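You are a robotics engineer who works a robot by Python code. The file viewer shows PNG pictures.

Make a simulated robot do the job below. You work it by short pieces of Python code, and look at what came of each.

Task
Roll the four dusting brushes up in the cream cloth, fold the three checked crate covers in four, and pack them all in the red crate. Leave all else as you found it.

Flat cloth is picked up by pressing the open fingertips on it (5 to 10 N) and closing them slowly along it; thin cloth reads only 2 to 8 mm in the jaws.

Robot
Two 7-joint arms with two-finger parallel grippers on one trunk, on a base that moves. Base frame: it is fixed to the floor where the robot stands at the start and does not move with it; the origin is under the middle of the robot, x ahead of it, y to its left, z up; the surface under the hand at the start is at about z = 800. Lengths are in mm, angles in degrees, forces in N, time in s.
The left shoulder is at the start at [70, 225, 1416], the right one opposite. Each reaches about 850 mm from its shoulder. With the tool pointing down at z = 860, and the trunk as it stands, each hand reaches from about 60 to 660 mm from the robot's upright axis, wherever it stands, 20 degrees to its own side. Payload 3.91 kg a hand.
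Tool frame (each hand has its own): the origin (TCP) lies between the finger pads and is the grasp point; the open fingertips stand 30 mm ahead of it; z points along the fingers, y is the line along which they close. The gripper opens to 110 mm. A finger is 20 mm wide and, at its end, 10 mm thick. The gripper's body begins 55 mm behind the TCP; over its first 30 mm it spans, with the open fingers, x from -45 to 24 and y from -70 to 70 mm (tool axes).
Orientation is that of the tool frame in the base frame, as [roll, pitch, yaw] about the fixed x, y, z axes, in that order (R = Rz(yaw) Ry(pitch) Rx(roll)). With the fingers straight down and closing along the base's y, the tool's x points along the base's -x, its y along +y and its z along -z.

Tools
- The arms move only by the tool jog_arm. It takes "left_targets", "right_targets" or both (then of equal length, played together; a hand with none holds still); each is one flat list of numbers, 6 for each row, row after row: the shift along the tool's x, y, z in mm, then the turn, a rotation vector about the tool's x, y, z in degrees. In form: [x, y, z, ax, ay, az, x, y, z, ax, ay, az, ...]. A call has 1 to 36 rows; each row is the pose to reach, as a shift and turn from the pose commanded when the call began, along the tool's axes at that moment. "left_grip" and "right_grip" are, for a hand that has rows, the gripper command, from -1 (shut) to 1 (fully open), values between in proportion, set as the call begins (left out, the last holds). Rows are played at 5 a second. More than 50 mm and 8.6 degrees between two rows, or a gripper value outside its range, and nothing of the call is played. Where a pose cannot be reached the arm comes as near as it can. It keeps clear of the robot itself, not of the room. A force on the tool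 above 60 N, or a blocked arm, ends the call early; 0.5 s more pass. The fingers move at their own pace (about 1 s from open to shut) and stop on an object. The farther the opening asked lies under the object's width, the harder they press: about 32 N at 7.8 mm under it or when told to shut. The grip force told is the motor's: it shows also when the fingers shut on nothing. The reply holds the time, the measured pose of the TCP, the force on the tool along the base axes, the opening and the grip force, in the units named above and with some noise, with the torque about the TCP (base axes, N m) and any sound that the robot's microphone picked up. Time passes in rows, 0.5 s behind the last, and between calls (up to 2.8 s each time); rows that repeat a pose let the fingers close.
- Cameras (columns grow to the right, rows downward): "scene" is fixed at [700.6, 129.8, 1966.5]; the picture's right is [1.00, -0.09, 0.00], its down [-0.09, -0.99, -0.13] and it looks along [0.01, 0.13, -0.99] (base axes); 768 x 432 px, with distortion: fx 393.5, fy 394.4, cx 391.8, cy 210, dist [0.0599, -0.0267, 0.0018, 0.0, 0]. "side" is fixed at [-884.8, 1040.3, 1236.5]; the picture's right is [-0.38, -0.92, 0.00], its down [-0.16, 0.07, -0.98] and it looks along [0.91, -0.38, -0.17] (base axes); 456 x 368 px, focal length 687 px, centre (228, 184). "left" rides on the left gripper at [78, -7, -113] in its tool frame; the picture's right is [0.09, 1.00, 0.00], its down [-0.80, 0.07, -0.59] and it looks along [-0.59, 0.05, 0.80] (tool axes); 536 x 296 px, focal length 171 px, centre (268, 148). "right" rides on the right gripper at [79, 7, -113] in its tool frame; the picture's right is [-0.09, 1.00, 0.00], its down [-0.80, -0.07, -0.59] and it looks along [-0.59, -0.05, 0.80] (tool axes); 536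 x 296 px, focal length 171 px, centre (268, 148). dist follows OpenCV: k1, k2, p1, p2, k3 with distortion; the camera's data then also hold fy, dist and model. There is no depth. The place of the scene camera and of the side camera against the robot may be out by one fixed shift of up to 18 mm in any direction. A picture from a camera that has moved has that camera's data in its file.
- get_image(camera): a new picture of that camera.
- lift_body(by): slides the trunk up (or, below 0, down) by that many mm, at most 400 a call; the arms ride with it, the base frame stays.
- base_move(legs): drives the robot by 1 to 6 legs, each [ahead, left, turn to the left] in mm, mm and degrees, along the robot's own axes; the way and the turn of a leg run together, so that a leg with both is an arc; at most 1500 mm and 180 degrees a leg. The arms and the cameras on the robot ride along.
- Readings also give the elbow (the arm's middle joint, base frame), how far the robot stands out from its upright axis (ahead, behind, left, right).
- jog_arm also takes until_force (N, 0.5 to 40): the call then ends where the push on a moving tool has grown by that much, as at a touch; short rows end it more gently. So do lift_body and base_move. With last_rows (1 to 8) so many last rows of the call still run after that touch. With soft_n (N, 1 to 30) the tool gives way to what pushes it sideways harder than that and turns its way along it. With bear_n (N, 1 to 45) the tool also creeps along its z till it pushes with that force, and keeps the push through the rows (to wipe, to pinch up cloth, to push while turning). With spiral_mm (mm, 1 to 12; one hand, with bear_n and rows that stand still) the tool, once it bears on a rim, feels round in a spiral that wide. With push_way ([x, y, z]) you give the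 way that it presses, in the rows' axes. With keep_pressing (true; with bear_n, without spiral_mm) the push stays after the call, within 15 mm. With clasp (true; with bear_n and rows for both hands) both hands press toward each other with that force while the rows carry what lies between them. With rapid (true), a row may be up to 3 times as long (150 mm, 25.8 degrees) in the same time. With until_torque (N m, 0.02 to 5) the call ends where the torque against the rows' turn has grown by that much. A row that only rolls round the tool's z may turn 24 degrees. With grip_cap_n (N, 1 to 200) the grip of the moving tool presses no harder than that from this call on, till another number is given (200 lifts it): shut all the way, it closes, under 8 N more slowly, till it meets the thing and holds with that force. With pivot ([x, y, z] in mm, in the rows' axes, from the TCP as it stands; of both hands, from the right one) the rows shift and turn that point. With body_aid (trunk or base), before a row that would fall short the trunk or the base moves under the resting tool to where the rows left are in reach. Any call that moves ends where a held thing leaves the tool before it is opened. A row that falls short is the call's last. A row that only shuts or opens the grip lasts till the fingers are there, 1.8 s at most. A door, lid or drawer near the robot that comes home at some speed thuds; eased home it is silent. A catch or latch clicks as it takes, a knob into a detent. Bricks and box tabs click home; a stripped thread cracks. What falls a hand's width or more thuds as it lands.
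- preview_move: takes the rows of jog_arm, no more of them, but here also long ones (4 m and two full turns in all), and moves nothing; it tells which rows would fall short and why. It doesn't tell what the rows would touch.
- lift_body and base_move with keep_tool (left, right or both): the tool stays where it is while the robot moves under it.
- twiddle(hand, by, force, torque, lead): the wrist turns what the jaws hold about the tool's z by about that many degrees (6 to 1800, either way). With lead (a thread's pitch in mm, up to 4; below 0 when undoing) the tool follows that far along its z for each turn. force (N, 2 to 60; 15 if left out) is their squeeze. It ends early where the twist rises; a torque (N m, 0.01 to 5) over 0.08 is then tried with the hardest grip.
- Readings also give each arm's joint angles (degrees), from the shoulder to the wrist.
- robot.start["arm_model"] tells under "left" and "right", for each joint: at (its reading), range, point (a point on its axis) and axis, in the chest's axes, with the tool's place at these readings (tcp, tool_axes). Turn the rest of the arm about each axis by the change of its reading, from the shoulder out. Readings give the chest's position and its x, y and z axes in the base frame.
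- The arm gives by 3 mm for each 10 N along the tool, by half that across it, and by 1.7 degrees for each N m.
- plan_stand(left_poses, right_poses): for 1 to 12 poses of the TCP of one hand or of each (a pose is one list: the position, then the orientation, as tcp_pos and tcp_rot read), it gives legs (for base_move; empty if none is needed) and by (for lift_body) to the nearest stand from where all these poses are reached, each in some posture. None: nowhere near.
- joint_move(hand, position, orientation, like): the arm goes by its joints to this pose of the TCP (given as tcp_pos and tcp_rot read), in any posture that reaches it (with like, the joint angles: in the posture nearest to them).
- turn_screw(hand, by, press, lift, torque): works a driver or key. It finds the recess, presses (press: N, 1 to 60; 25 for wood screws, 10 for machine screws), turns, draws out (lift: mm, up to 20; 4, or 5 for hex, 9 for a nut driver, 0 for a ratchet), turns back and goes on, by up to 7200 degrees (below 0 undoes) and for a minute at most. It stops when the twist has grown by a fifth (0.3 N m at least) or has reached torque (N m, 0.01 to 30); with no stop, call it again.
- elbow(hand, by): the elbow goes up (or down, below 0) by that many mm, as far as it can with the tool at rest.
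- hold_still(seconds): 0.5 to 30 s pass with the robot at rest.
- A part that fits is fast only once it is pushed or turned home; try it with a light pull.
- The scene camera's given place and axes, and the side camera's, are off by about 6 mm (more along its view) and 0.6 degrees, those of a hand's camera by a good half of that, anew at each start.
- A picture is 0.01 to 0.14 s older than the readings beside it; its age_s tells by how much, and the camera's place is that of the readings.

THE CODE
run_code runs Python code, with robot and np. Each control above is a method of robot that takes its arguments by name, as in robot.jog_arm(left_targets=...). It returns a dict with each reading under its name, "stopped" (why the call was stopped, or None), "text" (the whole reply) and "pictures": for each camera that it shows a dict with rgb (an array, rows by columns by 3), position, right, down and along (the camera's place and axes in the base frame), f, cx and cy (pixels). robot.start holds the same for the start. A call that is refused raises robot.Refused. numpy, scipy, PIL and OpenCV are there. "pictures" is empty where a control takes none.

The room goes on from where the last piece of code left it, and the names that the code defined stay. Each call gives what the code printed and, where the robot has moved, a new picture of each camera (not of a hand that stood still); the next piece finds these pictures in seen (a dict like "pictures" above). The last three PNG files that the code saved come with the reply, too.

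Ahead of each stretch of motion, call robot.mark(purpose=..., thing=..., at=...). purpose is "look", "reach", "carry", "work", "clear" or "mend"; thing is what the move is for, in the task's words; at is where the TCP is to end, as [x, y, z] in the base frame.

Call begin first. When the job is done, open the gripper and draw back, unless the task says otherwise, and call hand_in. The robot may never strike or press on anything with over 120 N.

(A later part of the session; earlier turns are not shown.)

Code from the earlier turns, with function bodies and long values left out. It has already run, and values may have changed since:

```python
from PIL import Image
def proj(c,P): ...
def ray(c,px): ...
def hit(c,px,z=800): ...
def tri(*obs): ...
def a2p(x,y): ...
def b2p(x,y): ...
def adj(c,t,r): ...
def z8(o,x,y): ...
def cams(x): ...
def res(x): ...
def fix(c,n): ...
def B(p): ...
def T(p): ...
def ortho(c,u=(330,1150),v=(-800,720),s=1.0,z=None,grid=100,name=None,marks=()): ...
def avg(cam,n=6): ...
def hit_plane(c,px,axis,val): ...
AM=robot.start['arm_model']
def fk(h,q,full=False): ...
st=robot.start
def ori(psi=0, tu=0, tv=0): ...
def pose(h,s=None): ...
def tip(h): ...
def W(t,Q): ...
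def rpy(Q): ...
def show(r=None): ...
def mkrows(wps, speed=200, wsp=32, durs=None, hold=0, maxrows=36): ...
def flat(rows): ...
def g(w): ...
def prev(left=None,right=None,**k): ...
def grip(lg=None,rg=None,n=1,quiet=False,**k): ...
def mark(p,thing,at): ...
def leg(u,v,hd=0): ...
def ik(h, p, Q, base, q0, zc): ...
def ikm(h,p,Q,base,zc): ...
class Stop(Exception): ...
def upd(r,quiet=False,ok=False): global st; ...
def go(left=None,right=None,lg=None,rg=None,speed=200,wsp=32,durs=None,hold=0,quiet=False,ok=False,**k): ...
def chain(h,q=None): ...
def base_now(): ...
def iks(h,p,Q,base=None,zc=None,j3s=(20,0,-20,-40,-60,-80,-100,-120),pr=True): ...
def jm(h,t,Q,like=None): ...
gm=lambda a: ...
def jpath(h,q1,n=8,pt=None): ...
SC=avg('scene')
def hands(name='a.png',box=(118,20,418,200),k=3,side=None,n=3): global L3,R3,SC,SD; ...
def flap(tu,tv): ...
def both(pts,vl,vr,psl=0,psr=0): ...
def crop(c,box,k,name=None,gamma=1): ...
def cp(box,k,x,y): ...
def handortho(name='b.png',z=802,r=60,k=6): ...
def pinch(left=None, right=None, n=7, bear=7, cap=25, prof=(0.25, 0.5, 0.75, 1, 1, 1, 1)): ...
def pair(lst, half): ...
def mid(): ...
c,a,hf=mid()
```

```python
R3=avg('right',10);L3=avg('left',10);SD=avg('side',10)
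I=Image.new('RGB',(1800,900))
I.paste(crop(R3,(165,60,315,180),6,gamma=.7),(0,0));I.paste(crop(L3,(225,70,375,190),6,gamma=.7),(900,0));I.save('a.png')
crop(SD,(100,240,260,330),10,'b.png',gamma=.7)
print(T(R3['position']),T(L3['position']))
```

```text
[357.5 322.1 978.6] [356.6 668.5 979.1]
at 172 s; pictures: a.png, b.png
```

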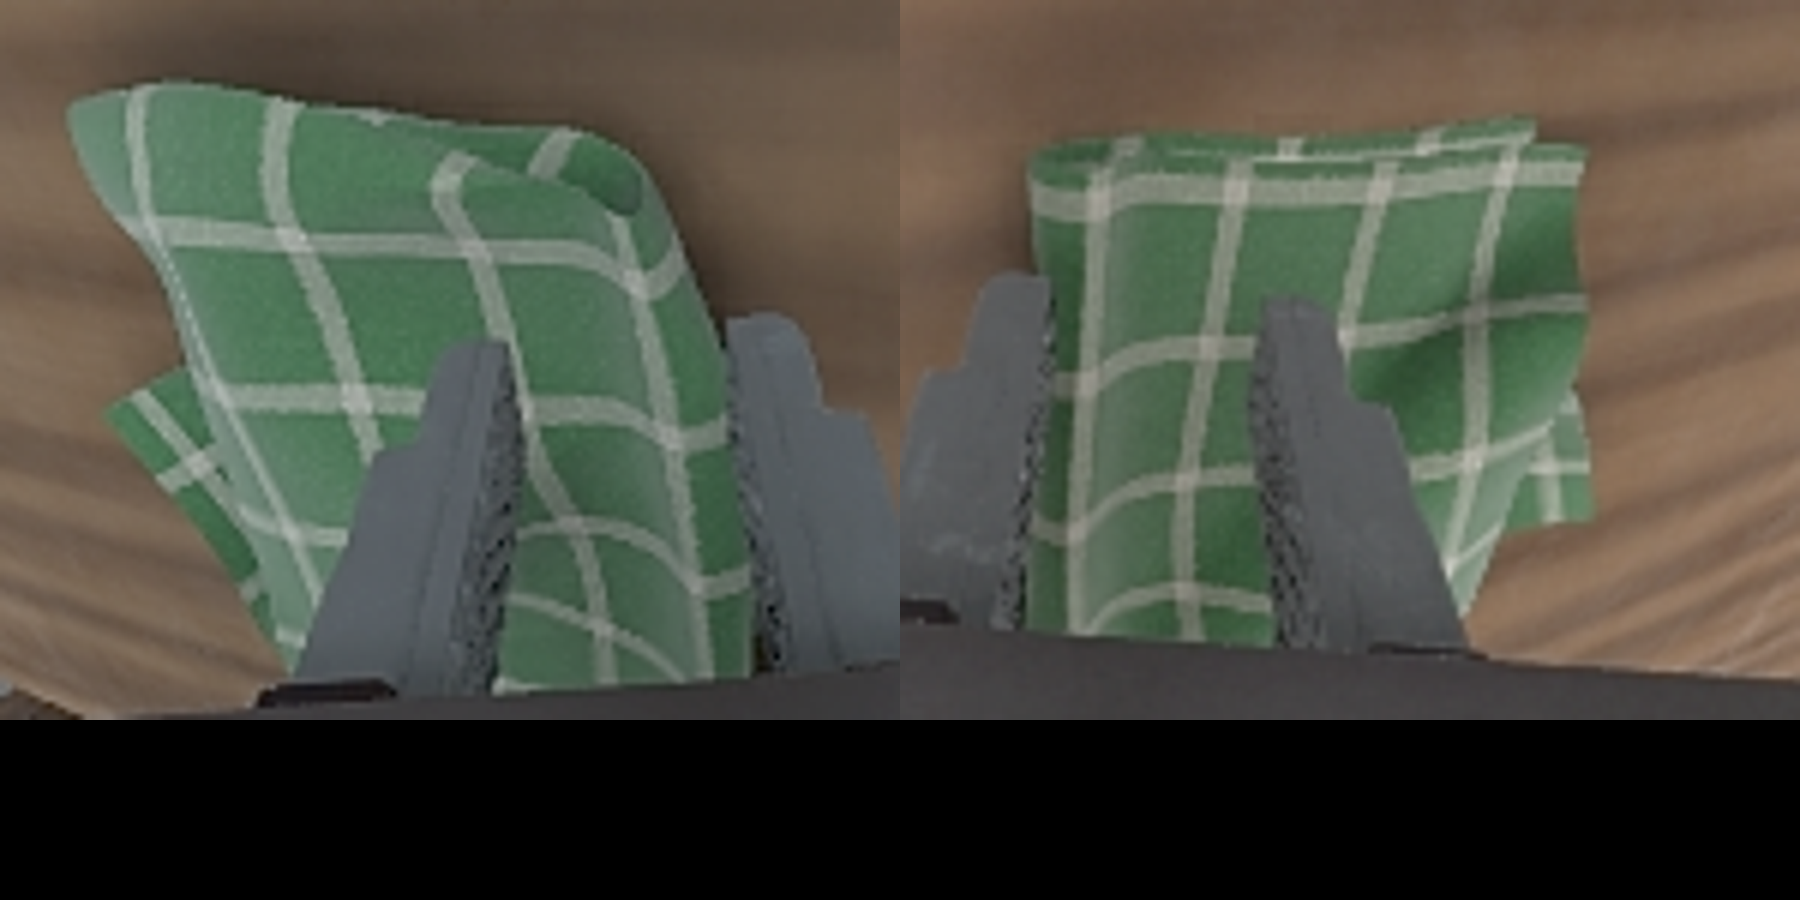

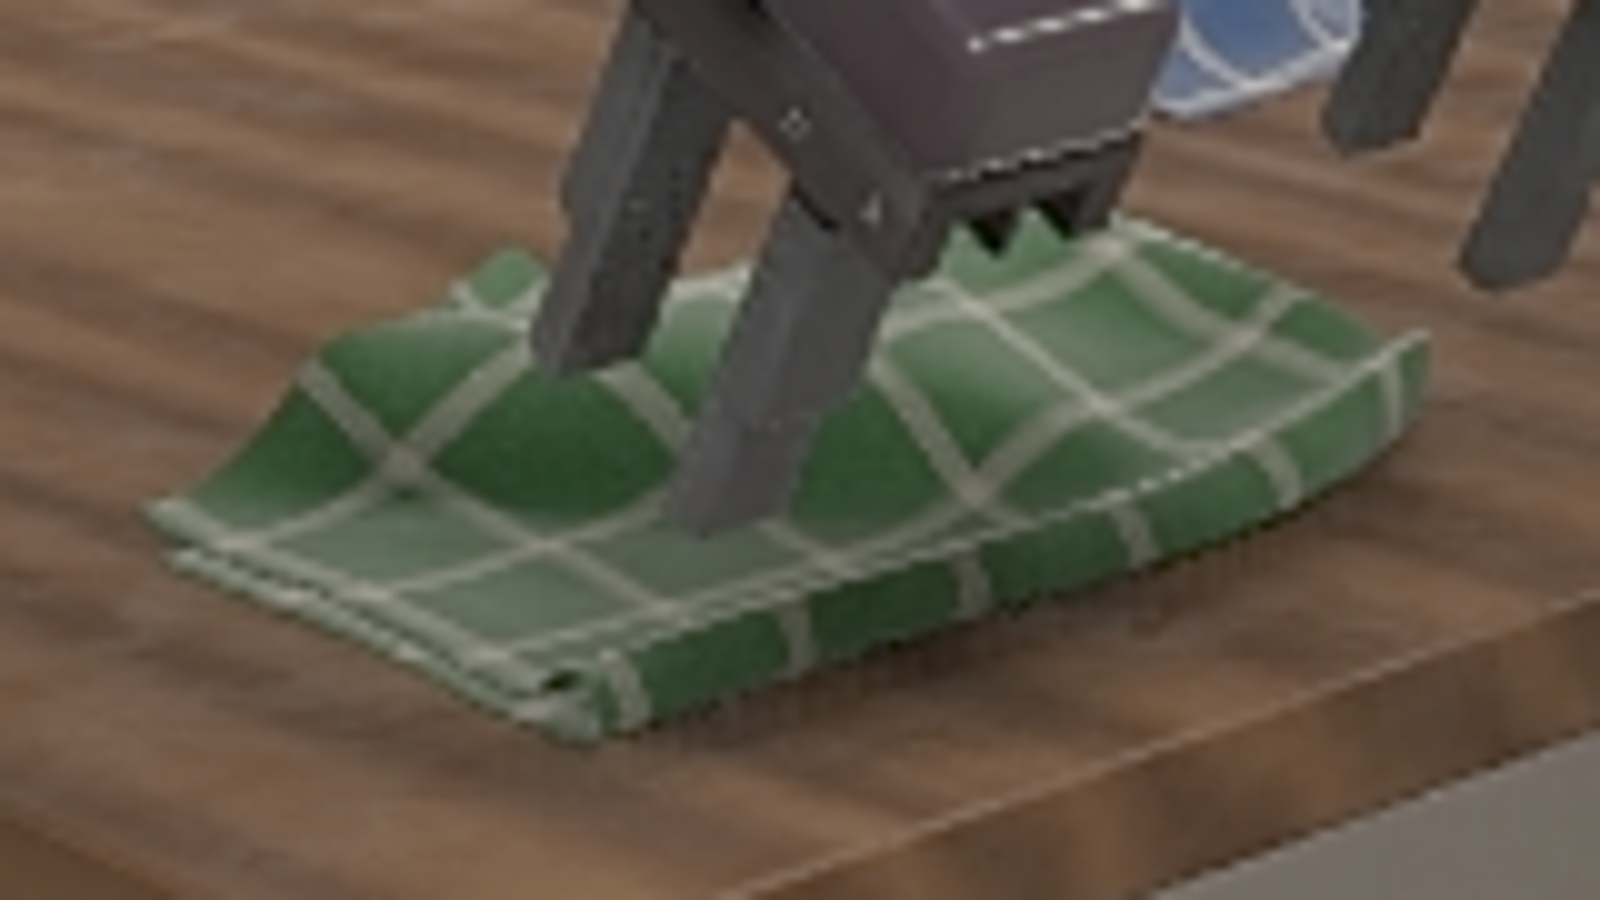

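```python
I=Image.new('RGB',(1800,1000))
for i,(c,z) in enumerate(((SC,815),(R3,815),(R3,803))):
    I.paste(ortho(c,(400,650),(340,490),4,z=z,grid=20),(600*i,0))
I.save('a.png')
for ang,pos in ((180,None),(0,None)):
    Lw,Rw=pair([(511,395,803,ang,4 if ang==180 else -4)],65)
    print('ang',ang)
    print(' left');iks('left',*Lw[0],j3s=(-80,-100,-120,-140))
    print(' right');iks('right',*Rw[0],j3s=(-80,-100,-120,-140))
print(AM['left']['range'])
```

```text
ang 180
 left
   [ 38.  -5. -80.  58. -72. -52. 142.] 0.0 [ 371.  656. 1160.]
   [  51.   -8. -100.   60.  -69.  -33.  156.] 0.0 [ 409.  643. 1201.]
   [  63.  -13. -120.   63.  -62.  -14.  170.] 0.0 [ 435.  617. 1249.]
   [  75.  -22. -141.   69.  -47.    2. -171.] 6.6 [ 444.  578. 1307.]
 right
   [ 48.  20. -80.  63. -63. -28. -59.] 0.0 [ 400.  169. 1200.]
   [  59.   19. -100.   65.  -57.  -15.  -47.] 0.0 [ 429.  173. 1238.]
   [  70.   15. -120.   68.  -47.   -4.  -35.] 0.0 [ 454.  190. 1278.]
   [  79.    8. -140.   71.  -34.    6.  -20.] 0.0 [ 473.  225. 1319.]
ang 0
 left
   [ 52. -22. -80.  16. -60. -34. -63.] 2.1 [ 399.  572. 1226.]
   [  56.  -22. -100.   20.  -63.  -17.  -48.] 6.7 [ 406.  572. 1235.]
   [  61.  -22. -120.   27.  -60.    0.  -33.] 9.4 [ 416.  574. 1250.]
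   [  68.  -22. -138.   39.  -51.   13.  -15.] 15.5 [ 432.  577. 1277.]
 right
   [ 36.  32. -80.  91. -61. -41. 132.] 0.0 [ 341.  110. 1178.]
   [  51.   31. -100.   92.  -55.  -31.  142.] 0.0 [ 388.  115. 1218.]
   [  66.   25. -120.   94.  -46.  -22.  154.] 0.0 [ 431.  139. 1265.]
   [  79.   14. -140.   95.  -34.  -14.  168.] 0.0 [ 467.  191. 1316.]
[[-66.0, 170.0], [-23.0, 147.0], [-147.0, 147.0], [2.0, 144.0], [-84.0, 84.0], [-115.0, 115.0], [-172.0, 172.0]]
at 172 s; pictures: a.png
```

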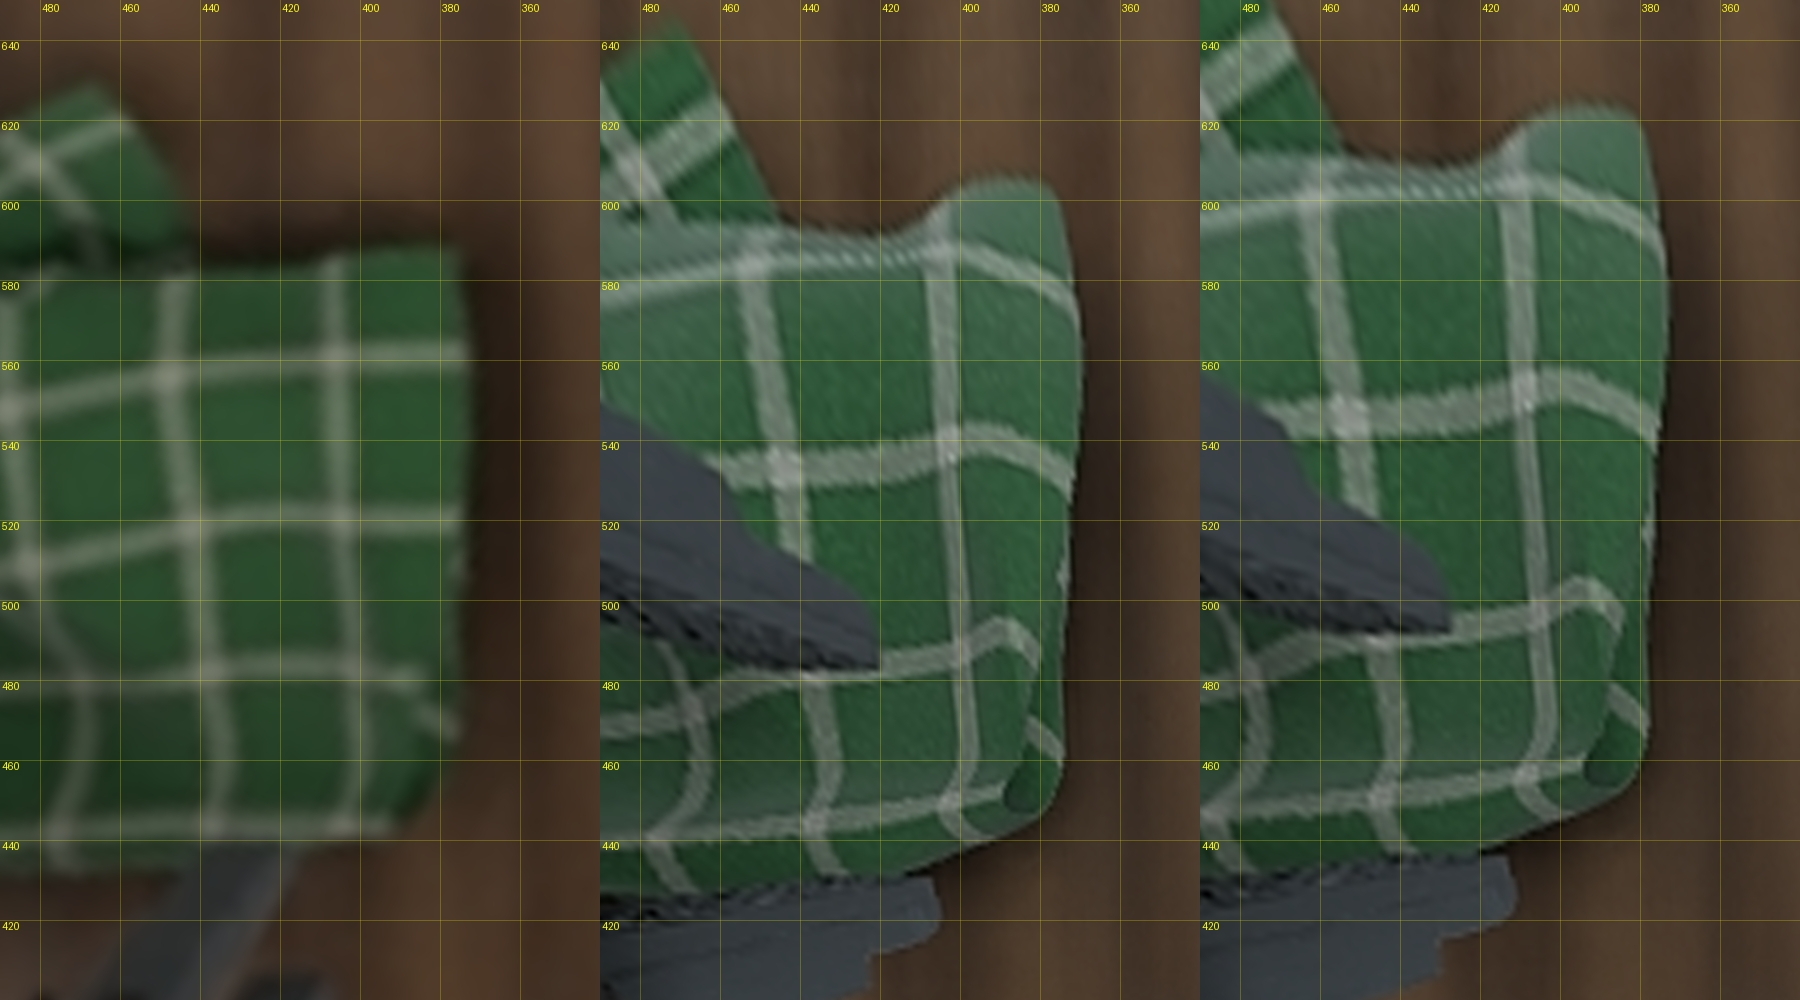

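```python
def pairs(lst):
    Lw=[];Rw=[]
    for u,v,z,a,t,h in lst:
        l,r=pair([(u,v,z,a,t)],h);Lw+=l;Rw+=r
    return Lw,Rw
Lw,Rw=pairs([(470,445,872,132,16,82),(511,386,848,180,5,65)])
r=prev(Lw,Rw,wsp=40)
```

```text
14 rows: every row is in reach
at 172 s; pictures: scene, side
```

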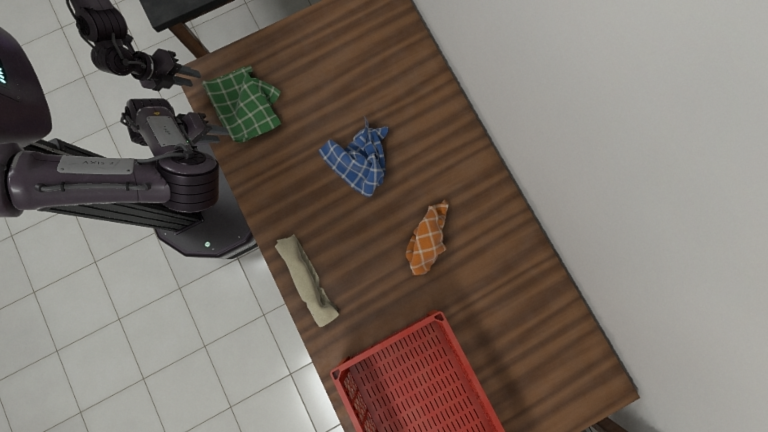

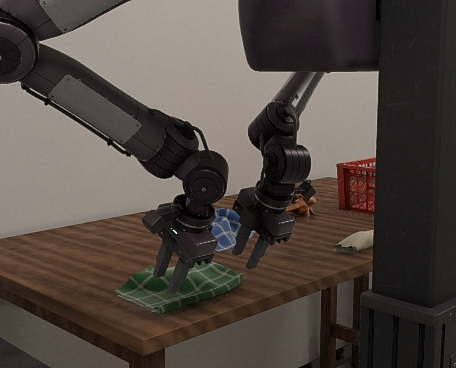

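```python
mark('mend','green checked crate cover',(446,386,833))
go(Lw,Rw,lg=50,rg=50,wsp=40)
hands('a.png',side=(100,180,300,340))
handortho('b.png',z=812,r=70,k=6)
```

```text
left tip [446.3 385.3 848. ] z [   0    9 -100] x [-100    1    0] w 50.4 gf 0.1 F [ 2.3 -0.2 -1.7] q [  7  -6 -51  80 -17 -92  68] elb [ 237.  659. 1098.]
right tip [575.9 386.1 847.8] z [   0    9 -100] x [100   0   0] w 50.4 gf 0.1 F [-1.  -0.3 -0.6] q [  79   20 -125   80  -46   -2  -27] elb [ 467.  168. 1326.]
t 175.9 base [112.8 480.2] -0.2 chest z 1390.5 stopped None
["left joints allow a turn about the tool's z of: [40.0, -110.0]", "right joints allow a turn about the tool's z of: [280.0, -160.0]", 'stops so far: 4']
at 176 s; pictures: scene, right, left, side, a.png, b.png
```

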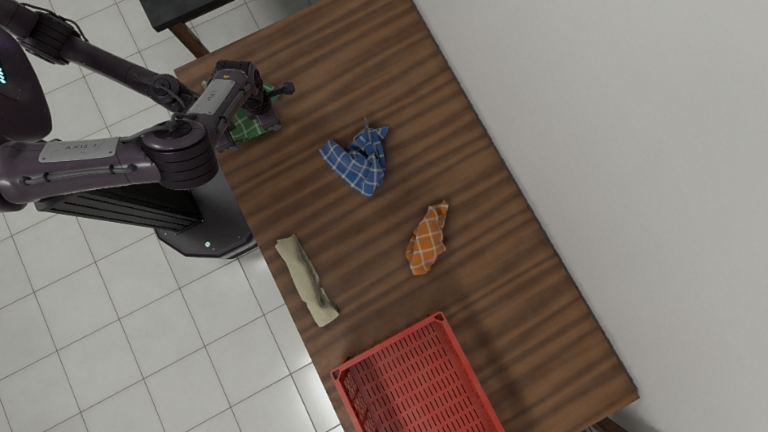

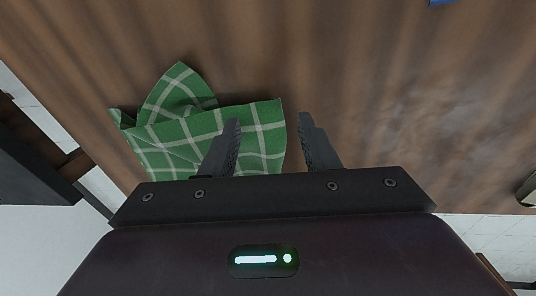

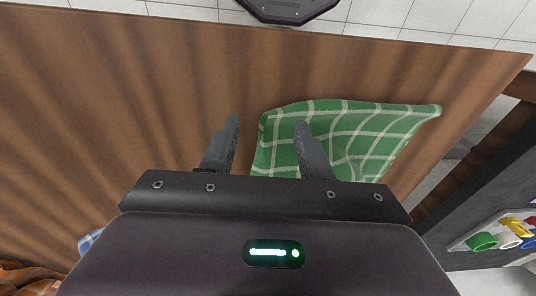

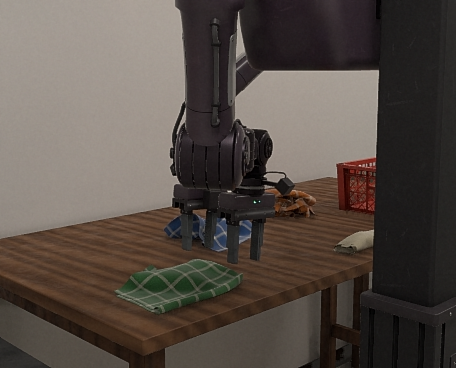

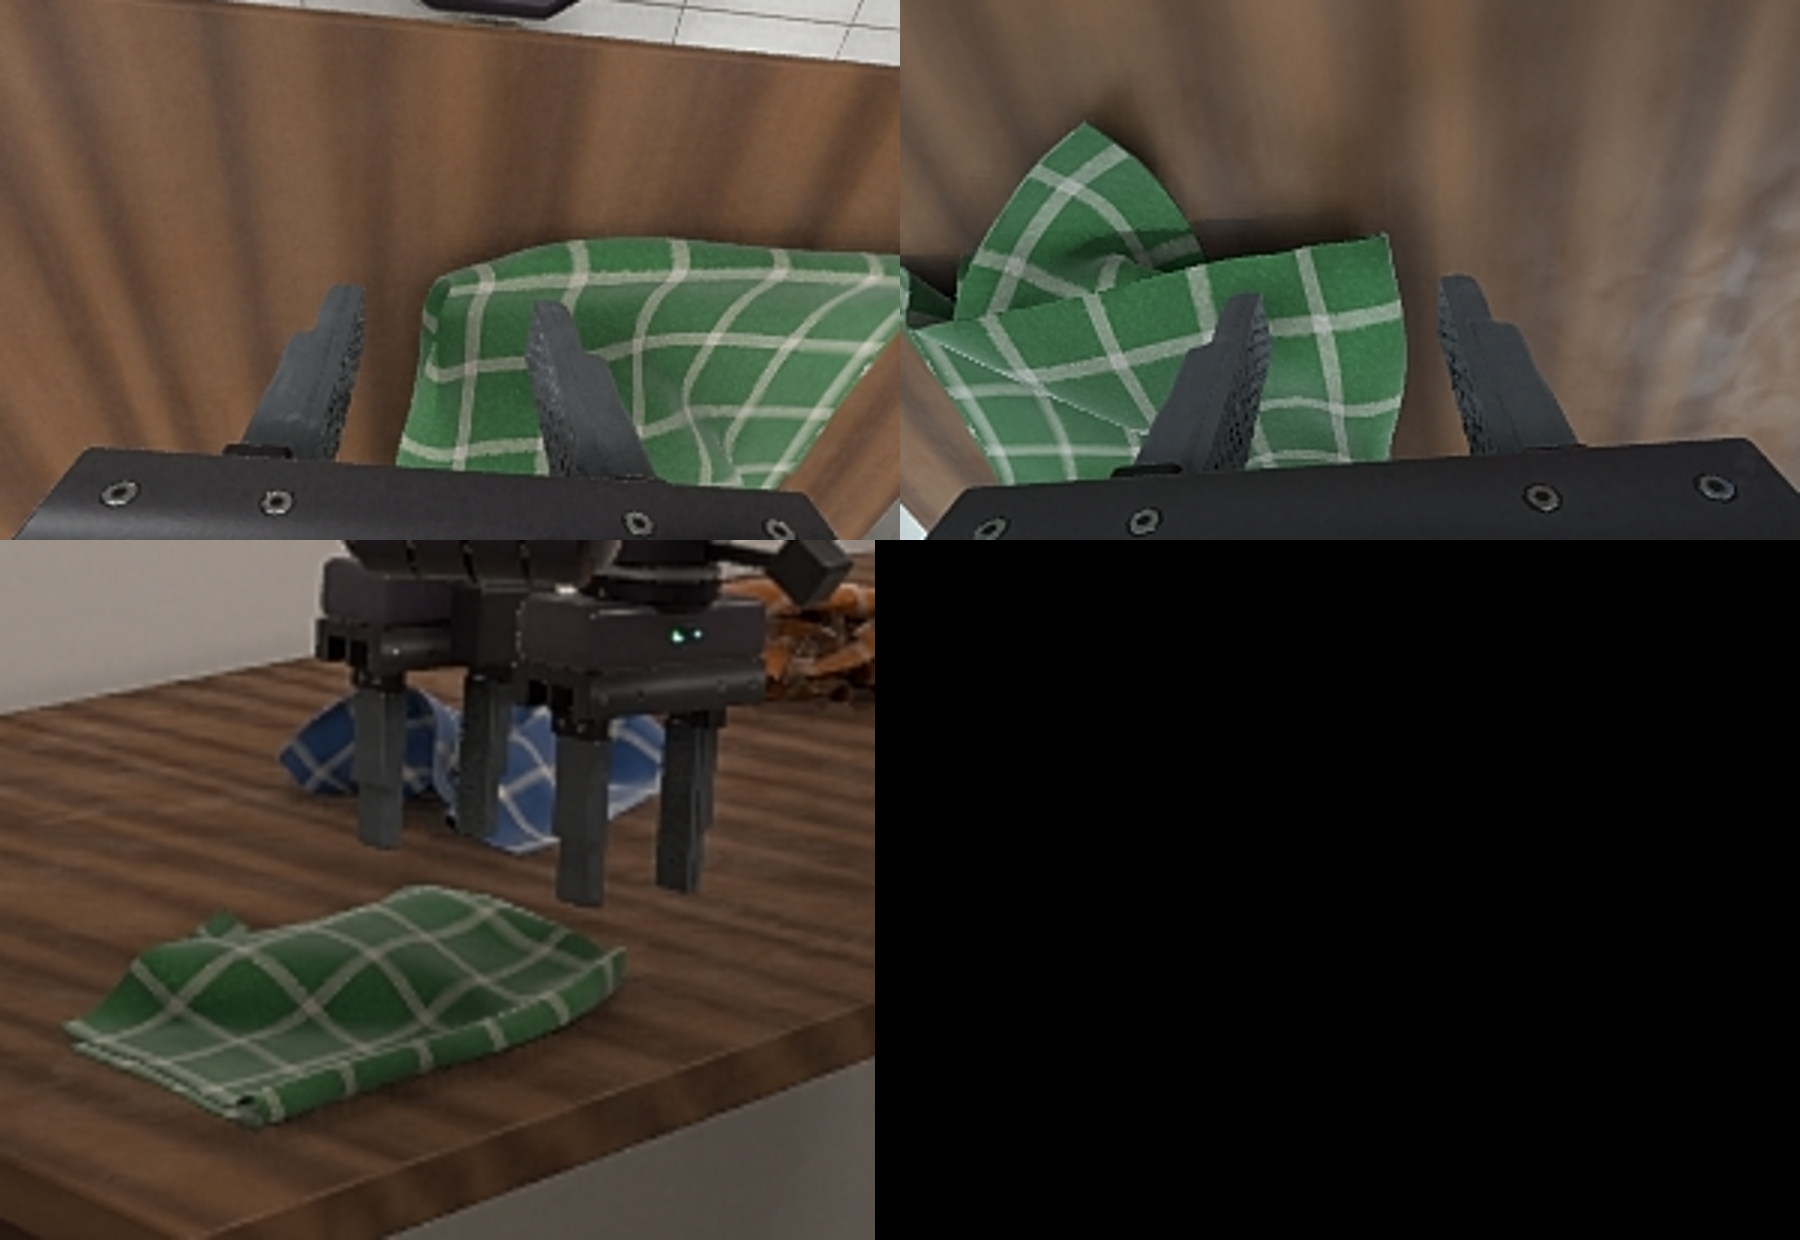

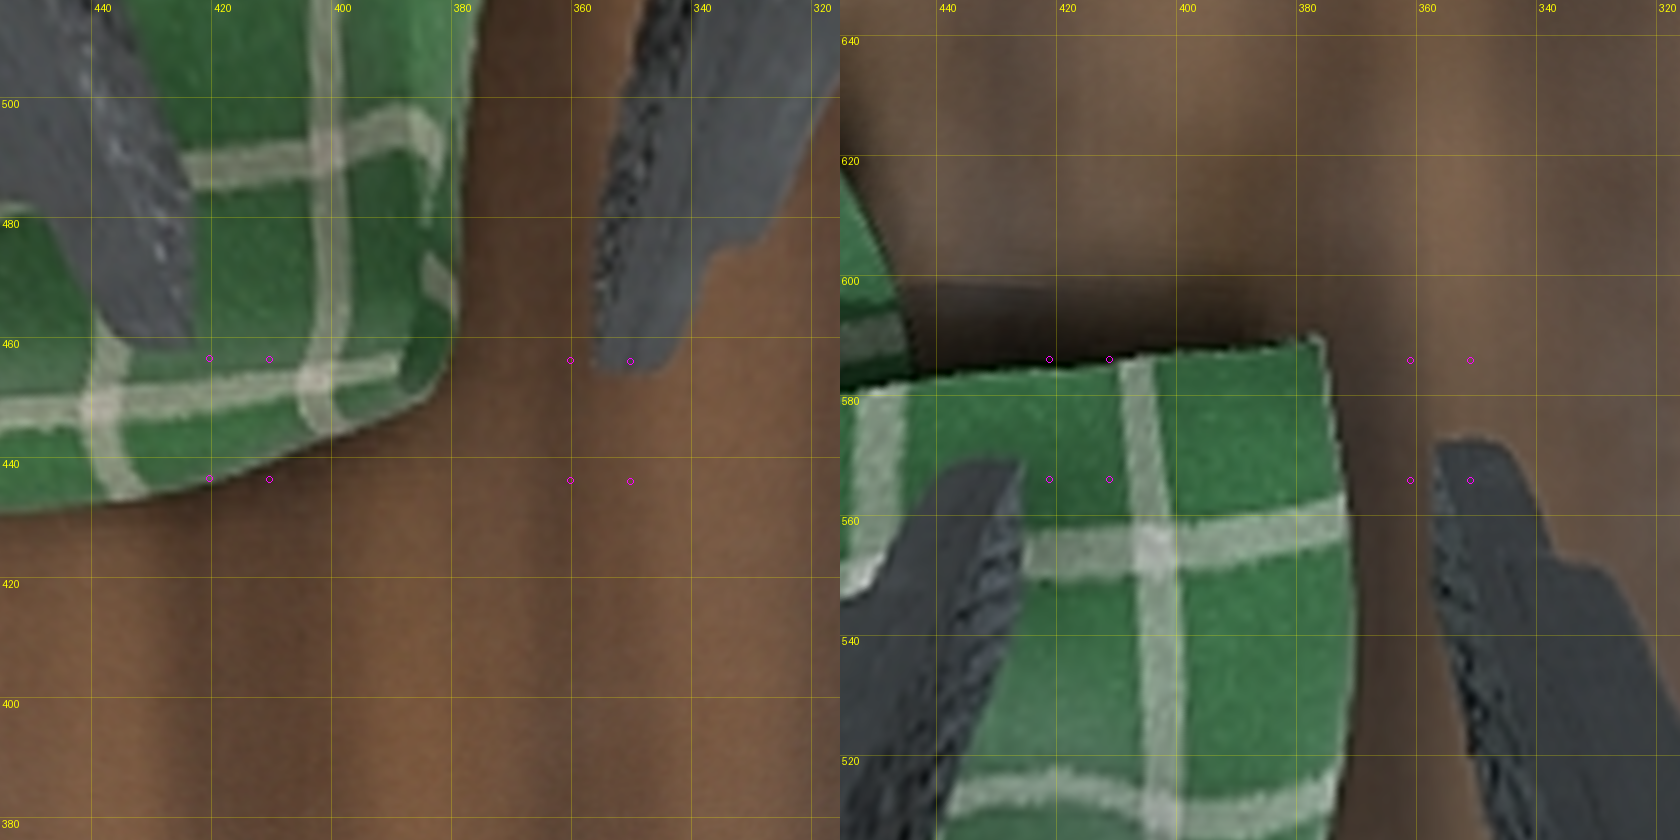

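```python
mark('mend','green checked crate cover',(452,391,834))
L=[W((451,390,830),ori(0,6,5)),W((452,391,804.4),ori(0,8,5))]
R=[W((569,386,830),ori(180,0,5)),W((568,386,802.5),ori(180,0,5))]
go(L,R,speed=[90,45],wsp=20)
hands('a.png',side=(100,200,300,340))
```

```text
left tip [451.6 391.7 805. ] z [ 14   9 -99] x [-99   0 -14] w 50.4 gf 0.1 F [ 0.3 -3.6 -0.1] q [ 12   0 -63  76 -12 -82  75] elb [ 259.  686. 1098.]
right tip [568.3 385.7 803.1] z [   0    9 -100] x [100   0   0] w 50.4 gf 0.1 F [0.8 0.4 2.5] q [  72   18 -124   74  -44   -4  -32] elb [ 460.  176. 1290.]
t 177.5 base [112.8 480.2] -0.2 chest z 1389.0 stopped None
["left joints allow a turn about the tool's z of: [320.0, -110.0]", "right joints allow a turn about the tool's z of: [300.0, -150.0]", 'stops so far: 4']
at 177 s; pictures: scene, right, left, side, a.png
```

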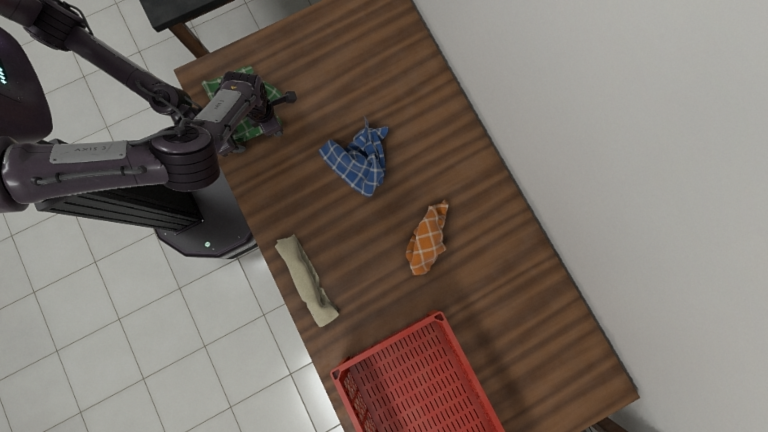

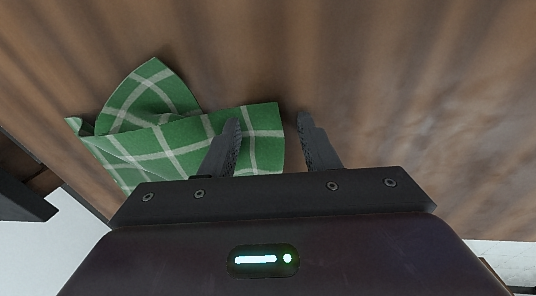

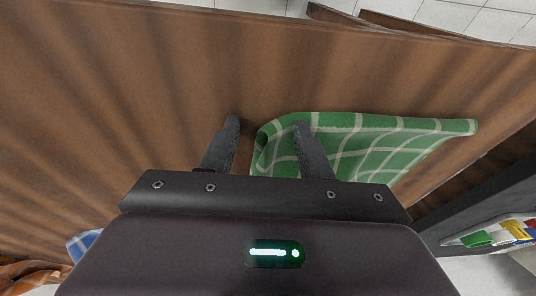

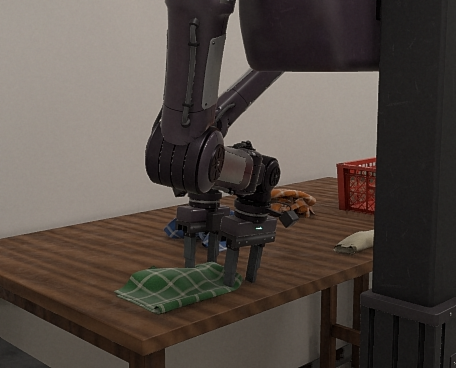

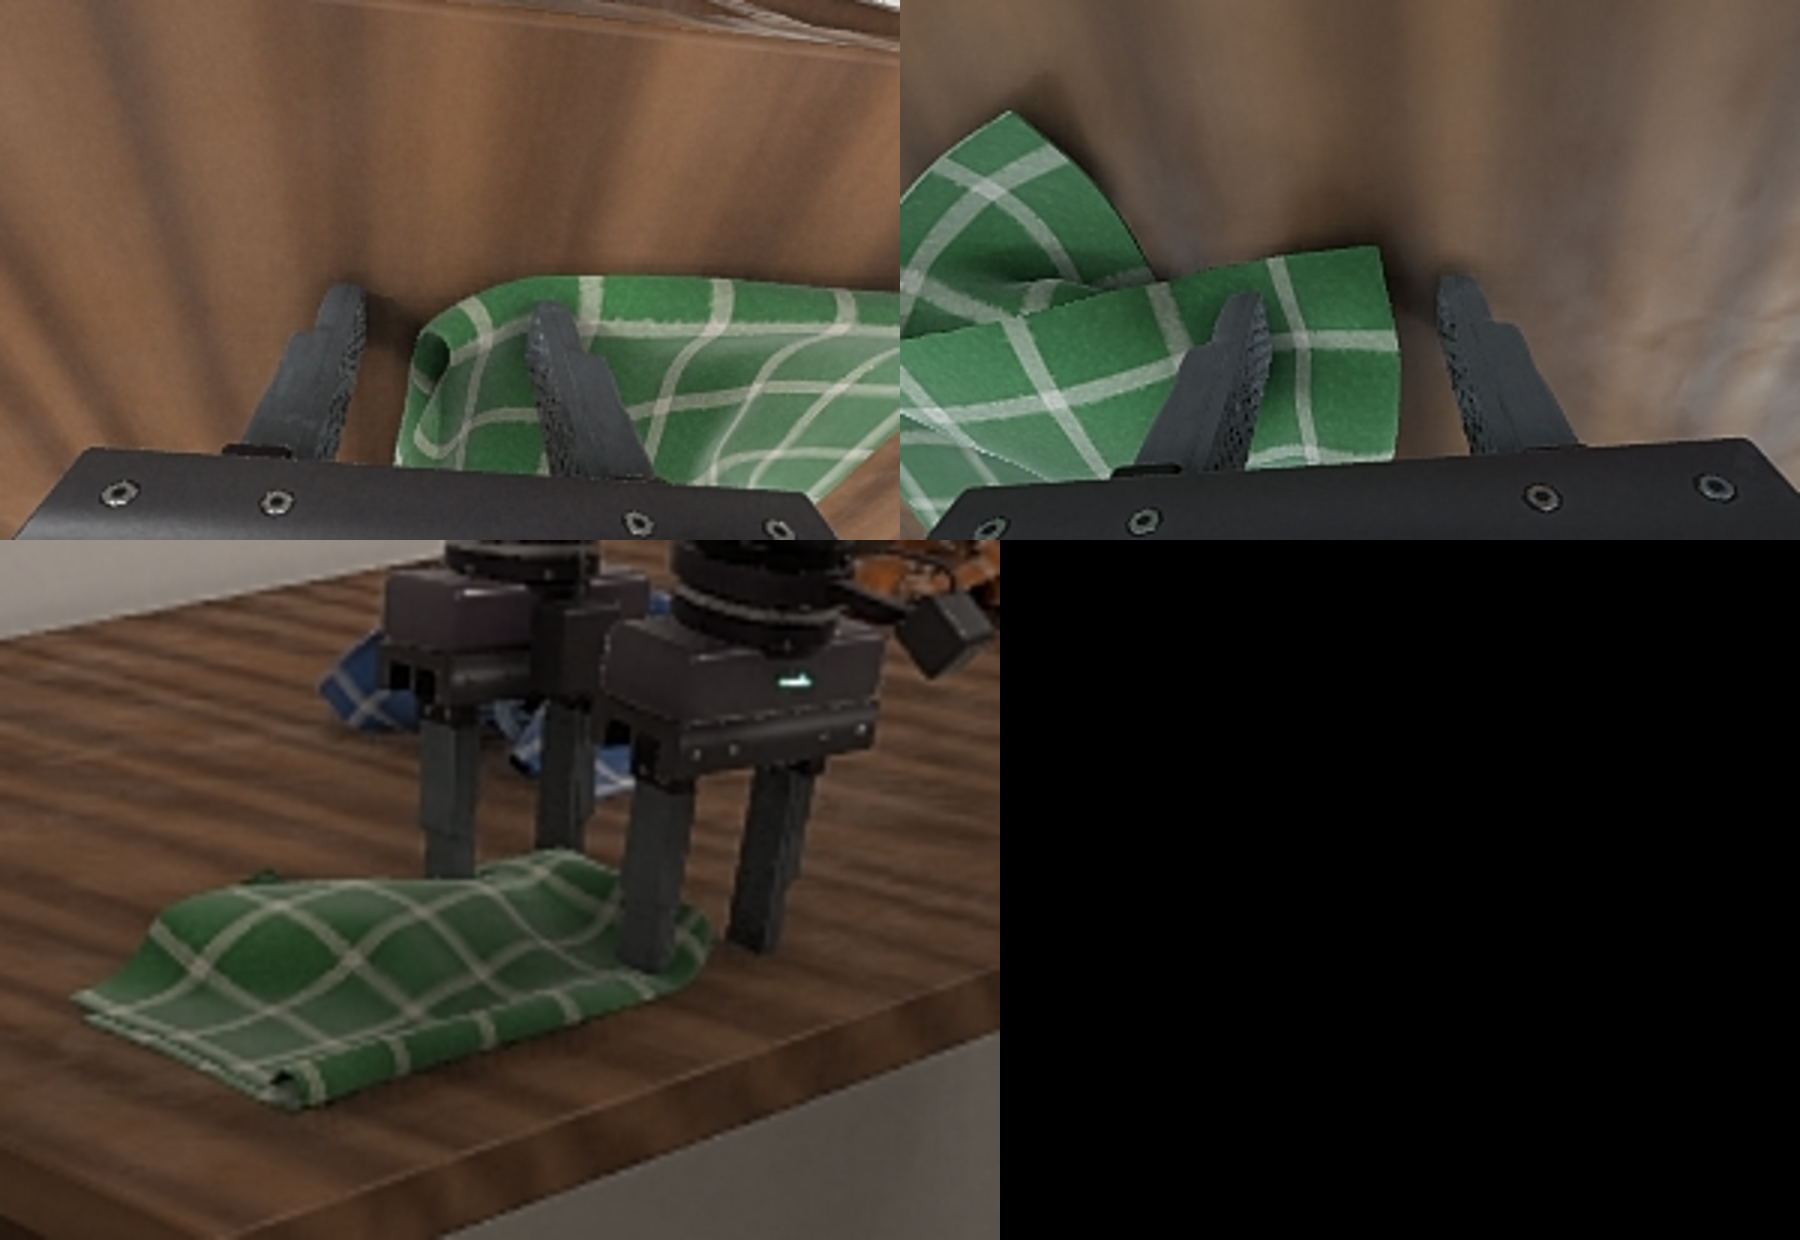

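```python
pinch(left=(0,24),right=(0,24),bear=7,cap=25)
hands('a.png',side=(100,200,300,340))
```

```text
left tip [452.8 414.4 803. ] z [ 14   8 -99] x [-99   0 -14] w 3.1 gf 31.9 F [ 1.4 -4.3  9.7] q [ 11   4 -62  80 -12 -82  74] elb [ 252.  706. 1096.]
right tip [568.3 410.4 803.4] z [   0    9 -100] x [100   0   0] w 5.5 gf 23.1 F [-0.8 -0.6  7.5] q [  71   14 -123   71  -45   -4  -31] elb [ 462.  196. 1284.]
t 179.4 base [112.8 480.2] -0.2 chest z 1389.1 stopped None
["left joints allow a turn about the tool's z of: [360.0, -130.0]", "right joints allow a turn about the tool's z of: [310.0, -160.0]", 'stops so far: 4']
at 179 s; pictures: scene, right, left, side, a.png
```

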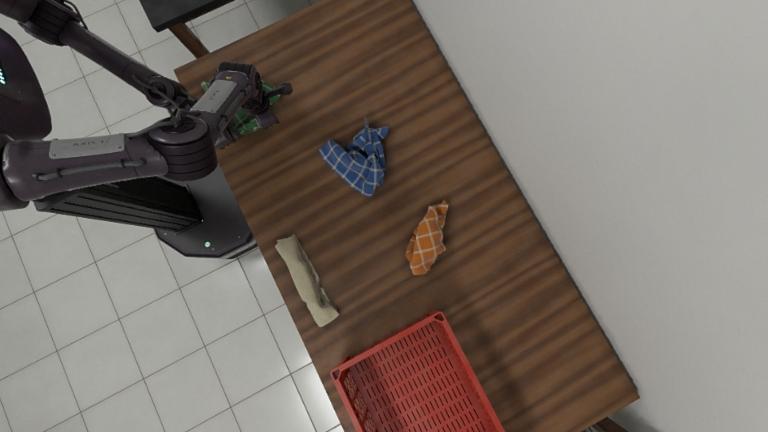

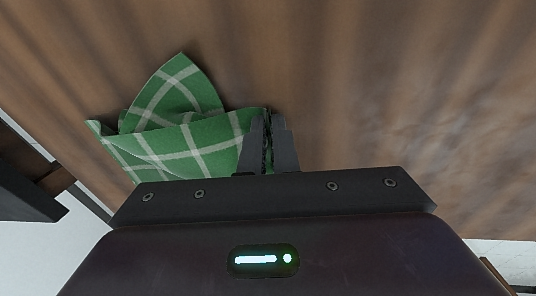

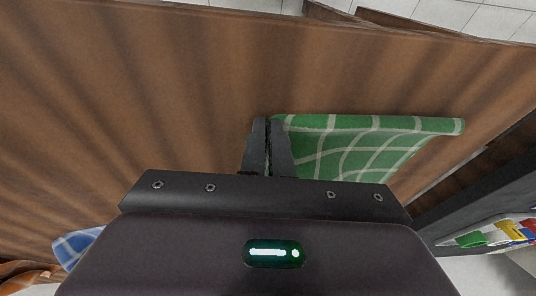

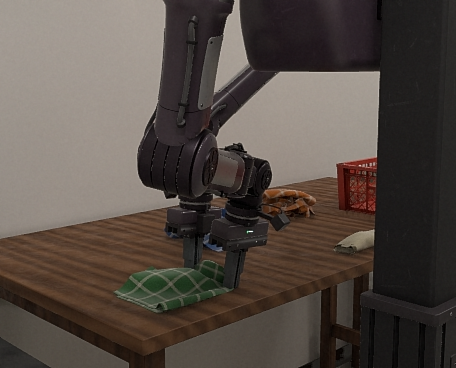

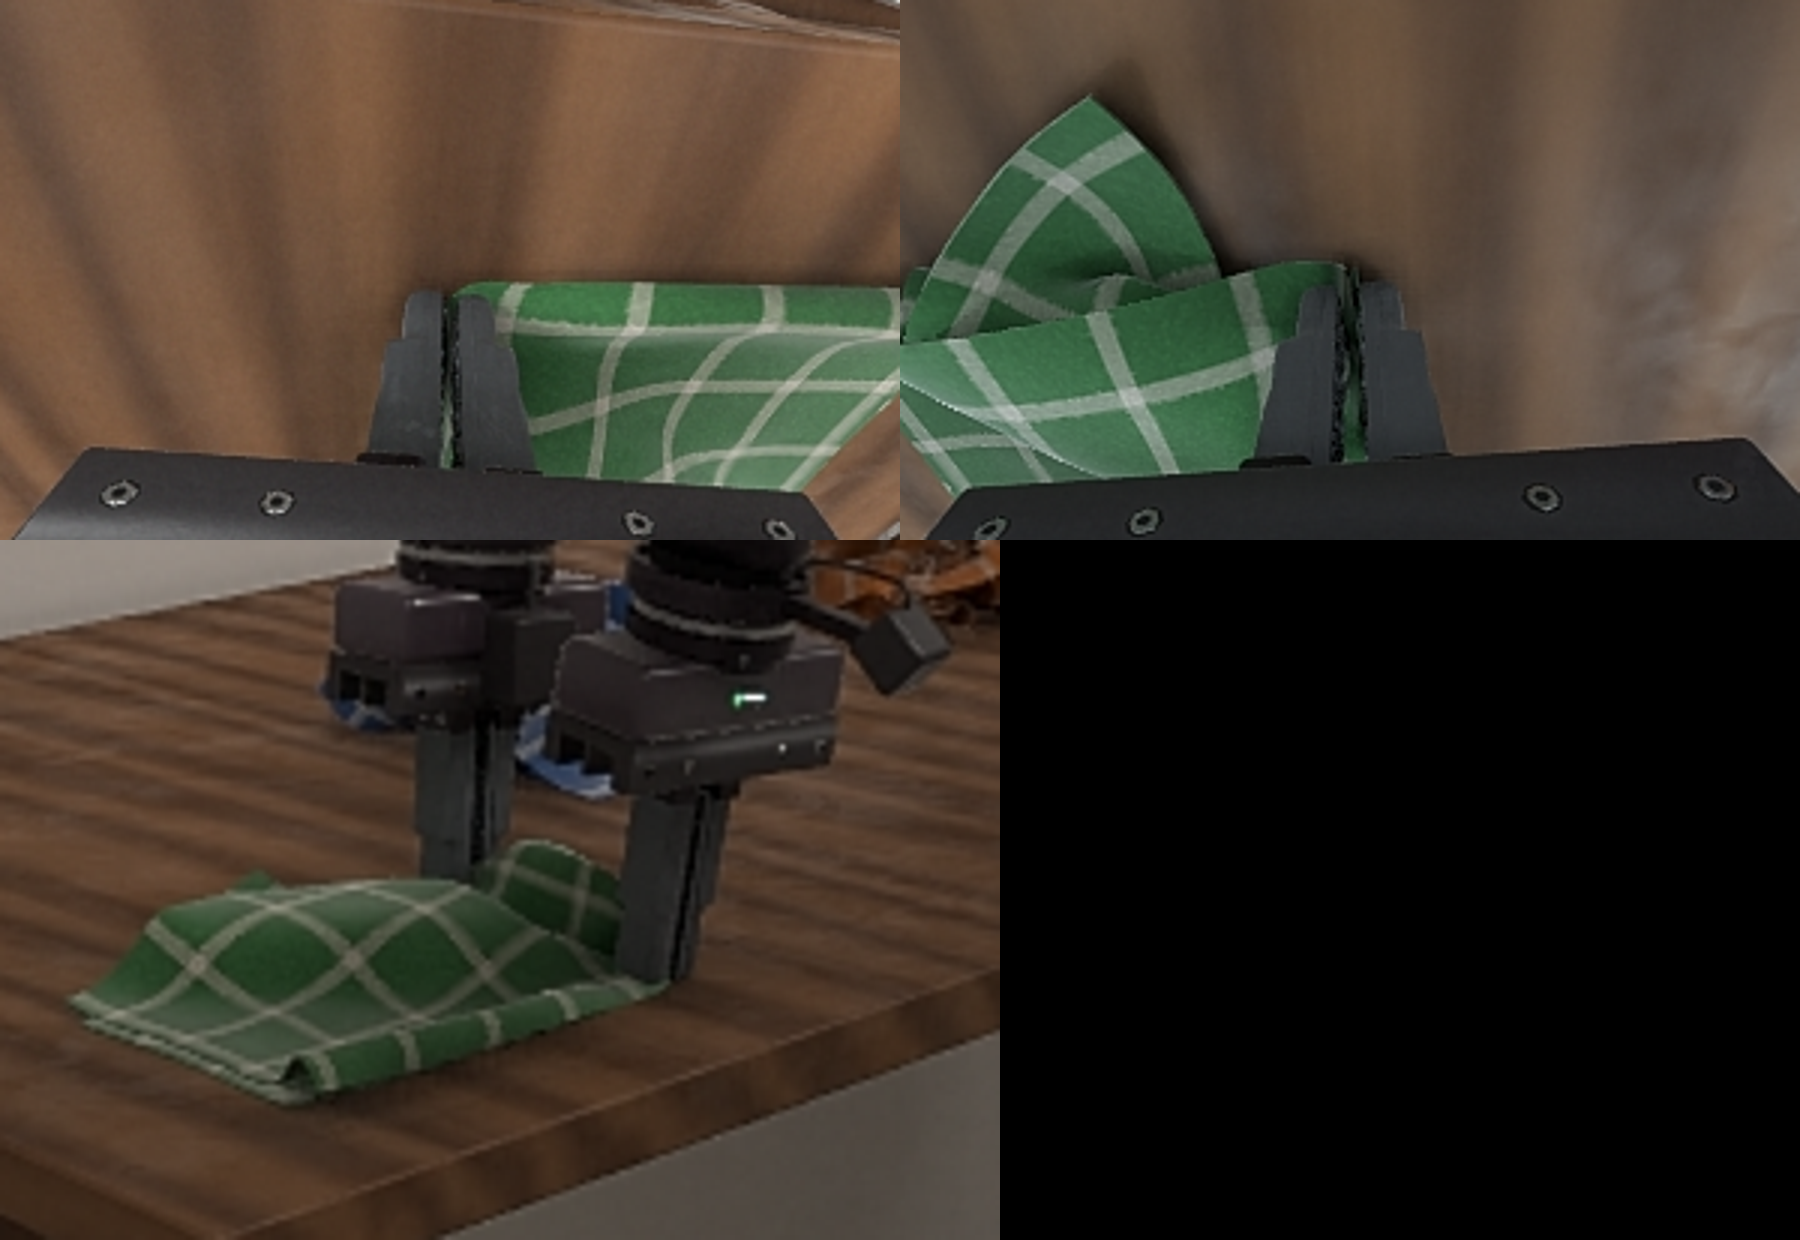

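```python
print([l for l in st['text'].split('\n') if 'trunk' in l])
L=[W((452,440,880),ori(0,8,3)),W((452,560,1015),ori(0,8,0))]
R=[W((569,436,880),ori(180,0,3)),W((570,556,1015),ori(180,0,0))]
mark('mend','green checked crate cover',(452,560,1045))
go(L,R,speed=180)
hands('a.png',box=(68,0,468,296),k=2,side=(50,120,330,340))
```

```text
['trunk travel left (down, up): [-884.0, 56.0]']
left tip [ 451.8  561.  1010.7] z [ 14   0 -99] x [-99  -1 -14] w 2.9 gf 32.3 F [ 4.7  0.2 -0.2] q [ -15    4  -25  131  -20 -110   43] elb [ 126.  713. 1093.]
right tip [ 569.5  555.6 1011.4] z [   0    0 -100] x [100   0   0] w 5.1 gf 22.0 F [-0.9  1.3 -1.1] q [  93   -4 -110   76  -71    8   -8] elb [ 484.  295. 1398.]
t 182.4 base [112.8 480.2] -0.2 chest z 1386.9 stopped None
["left joints allow a turn about the tool's z of: [0.0, -150.0]", "right joints allow a turn about the tool's z of: [180.0, -170.0]", 'stops so far: 4']
at 184 s; pictures: scene, right, left, side, a.png
```

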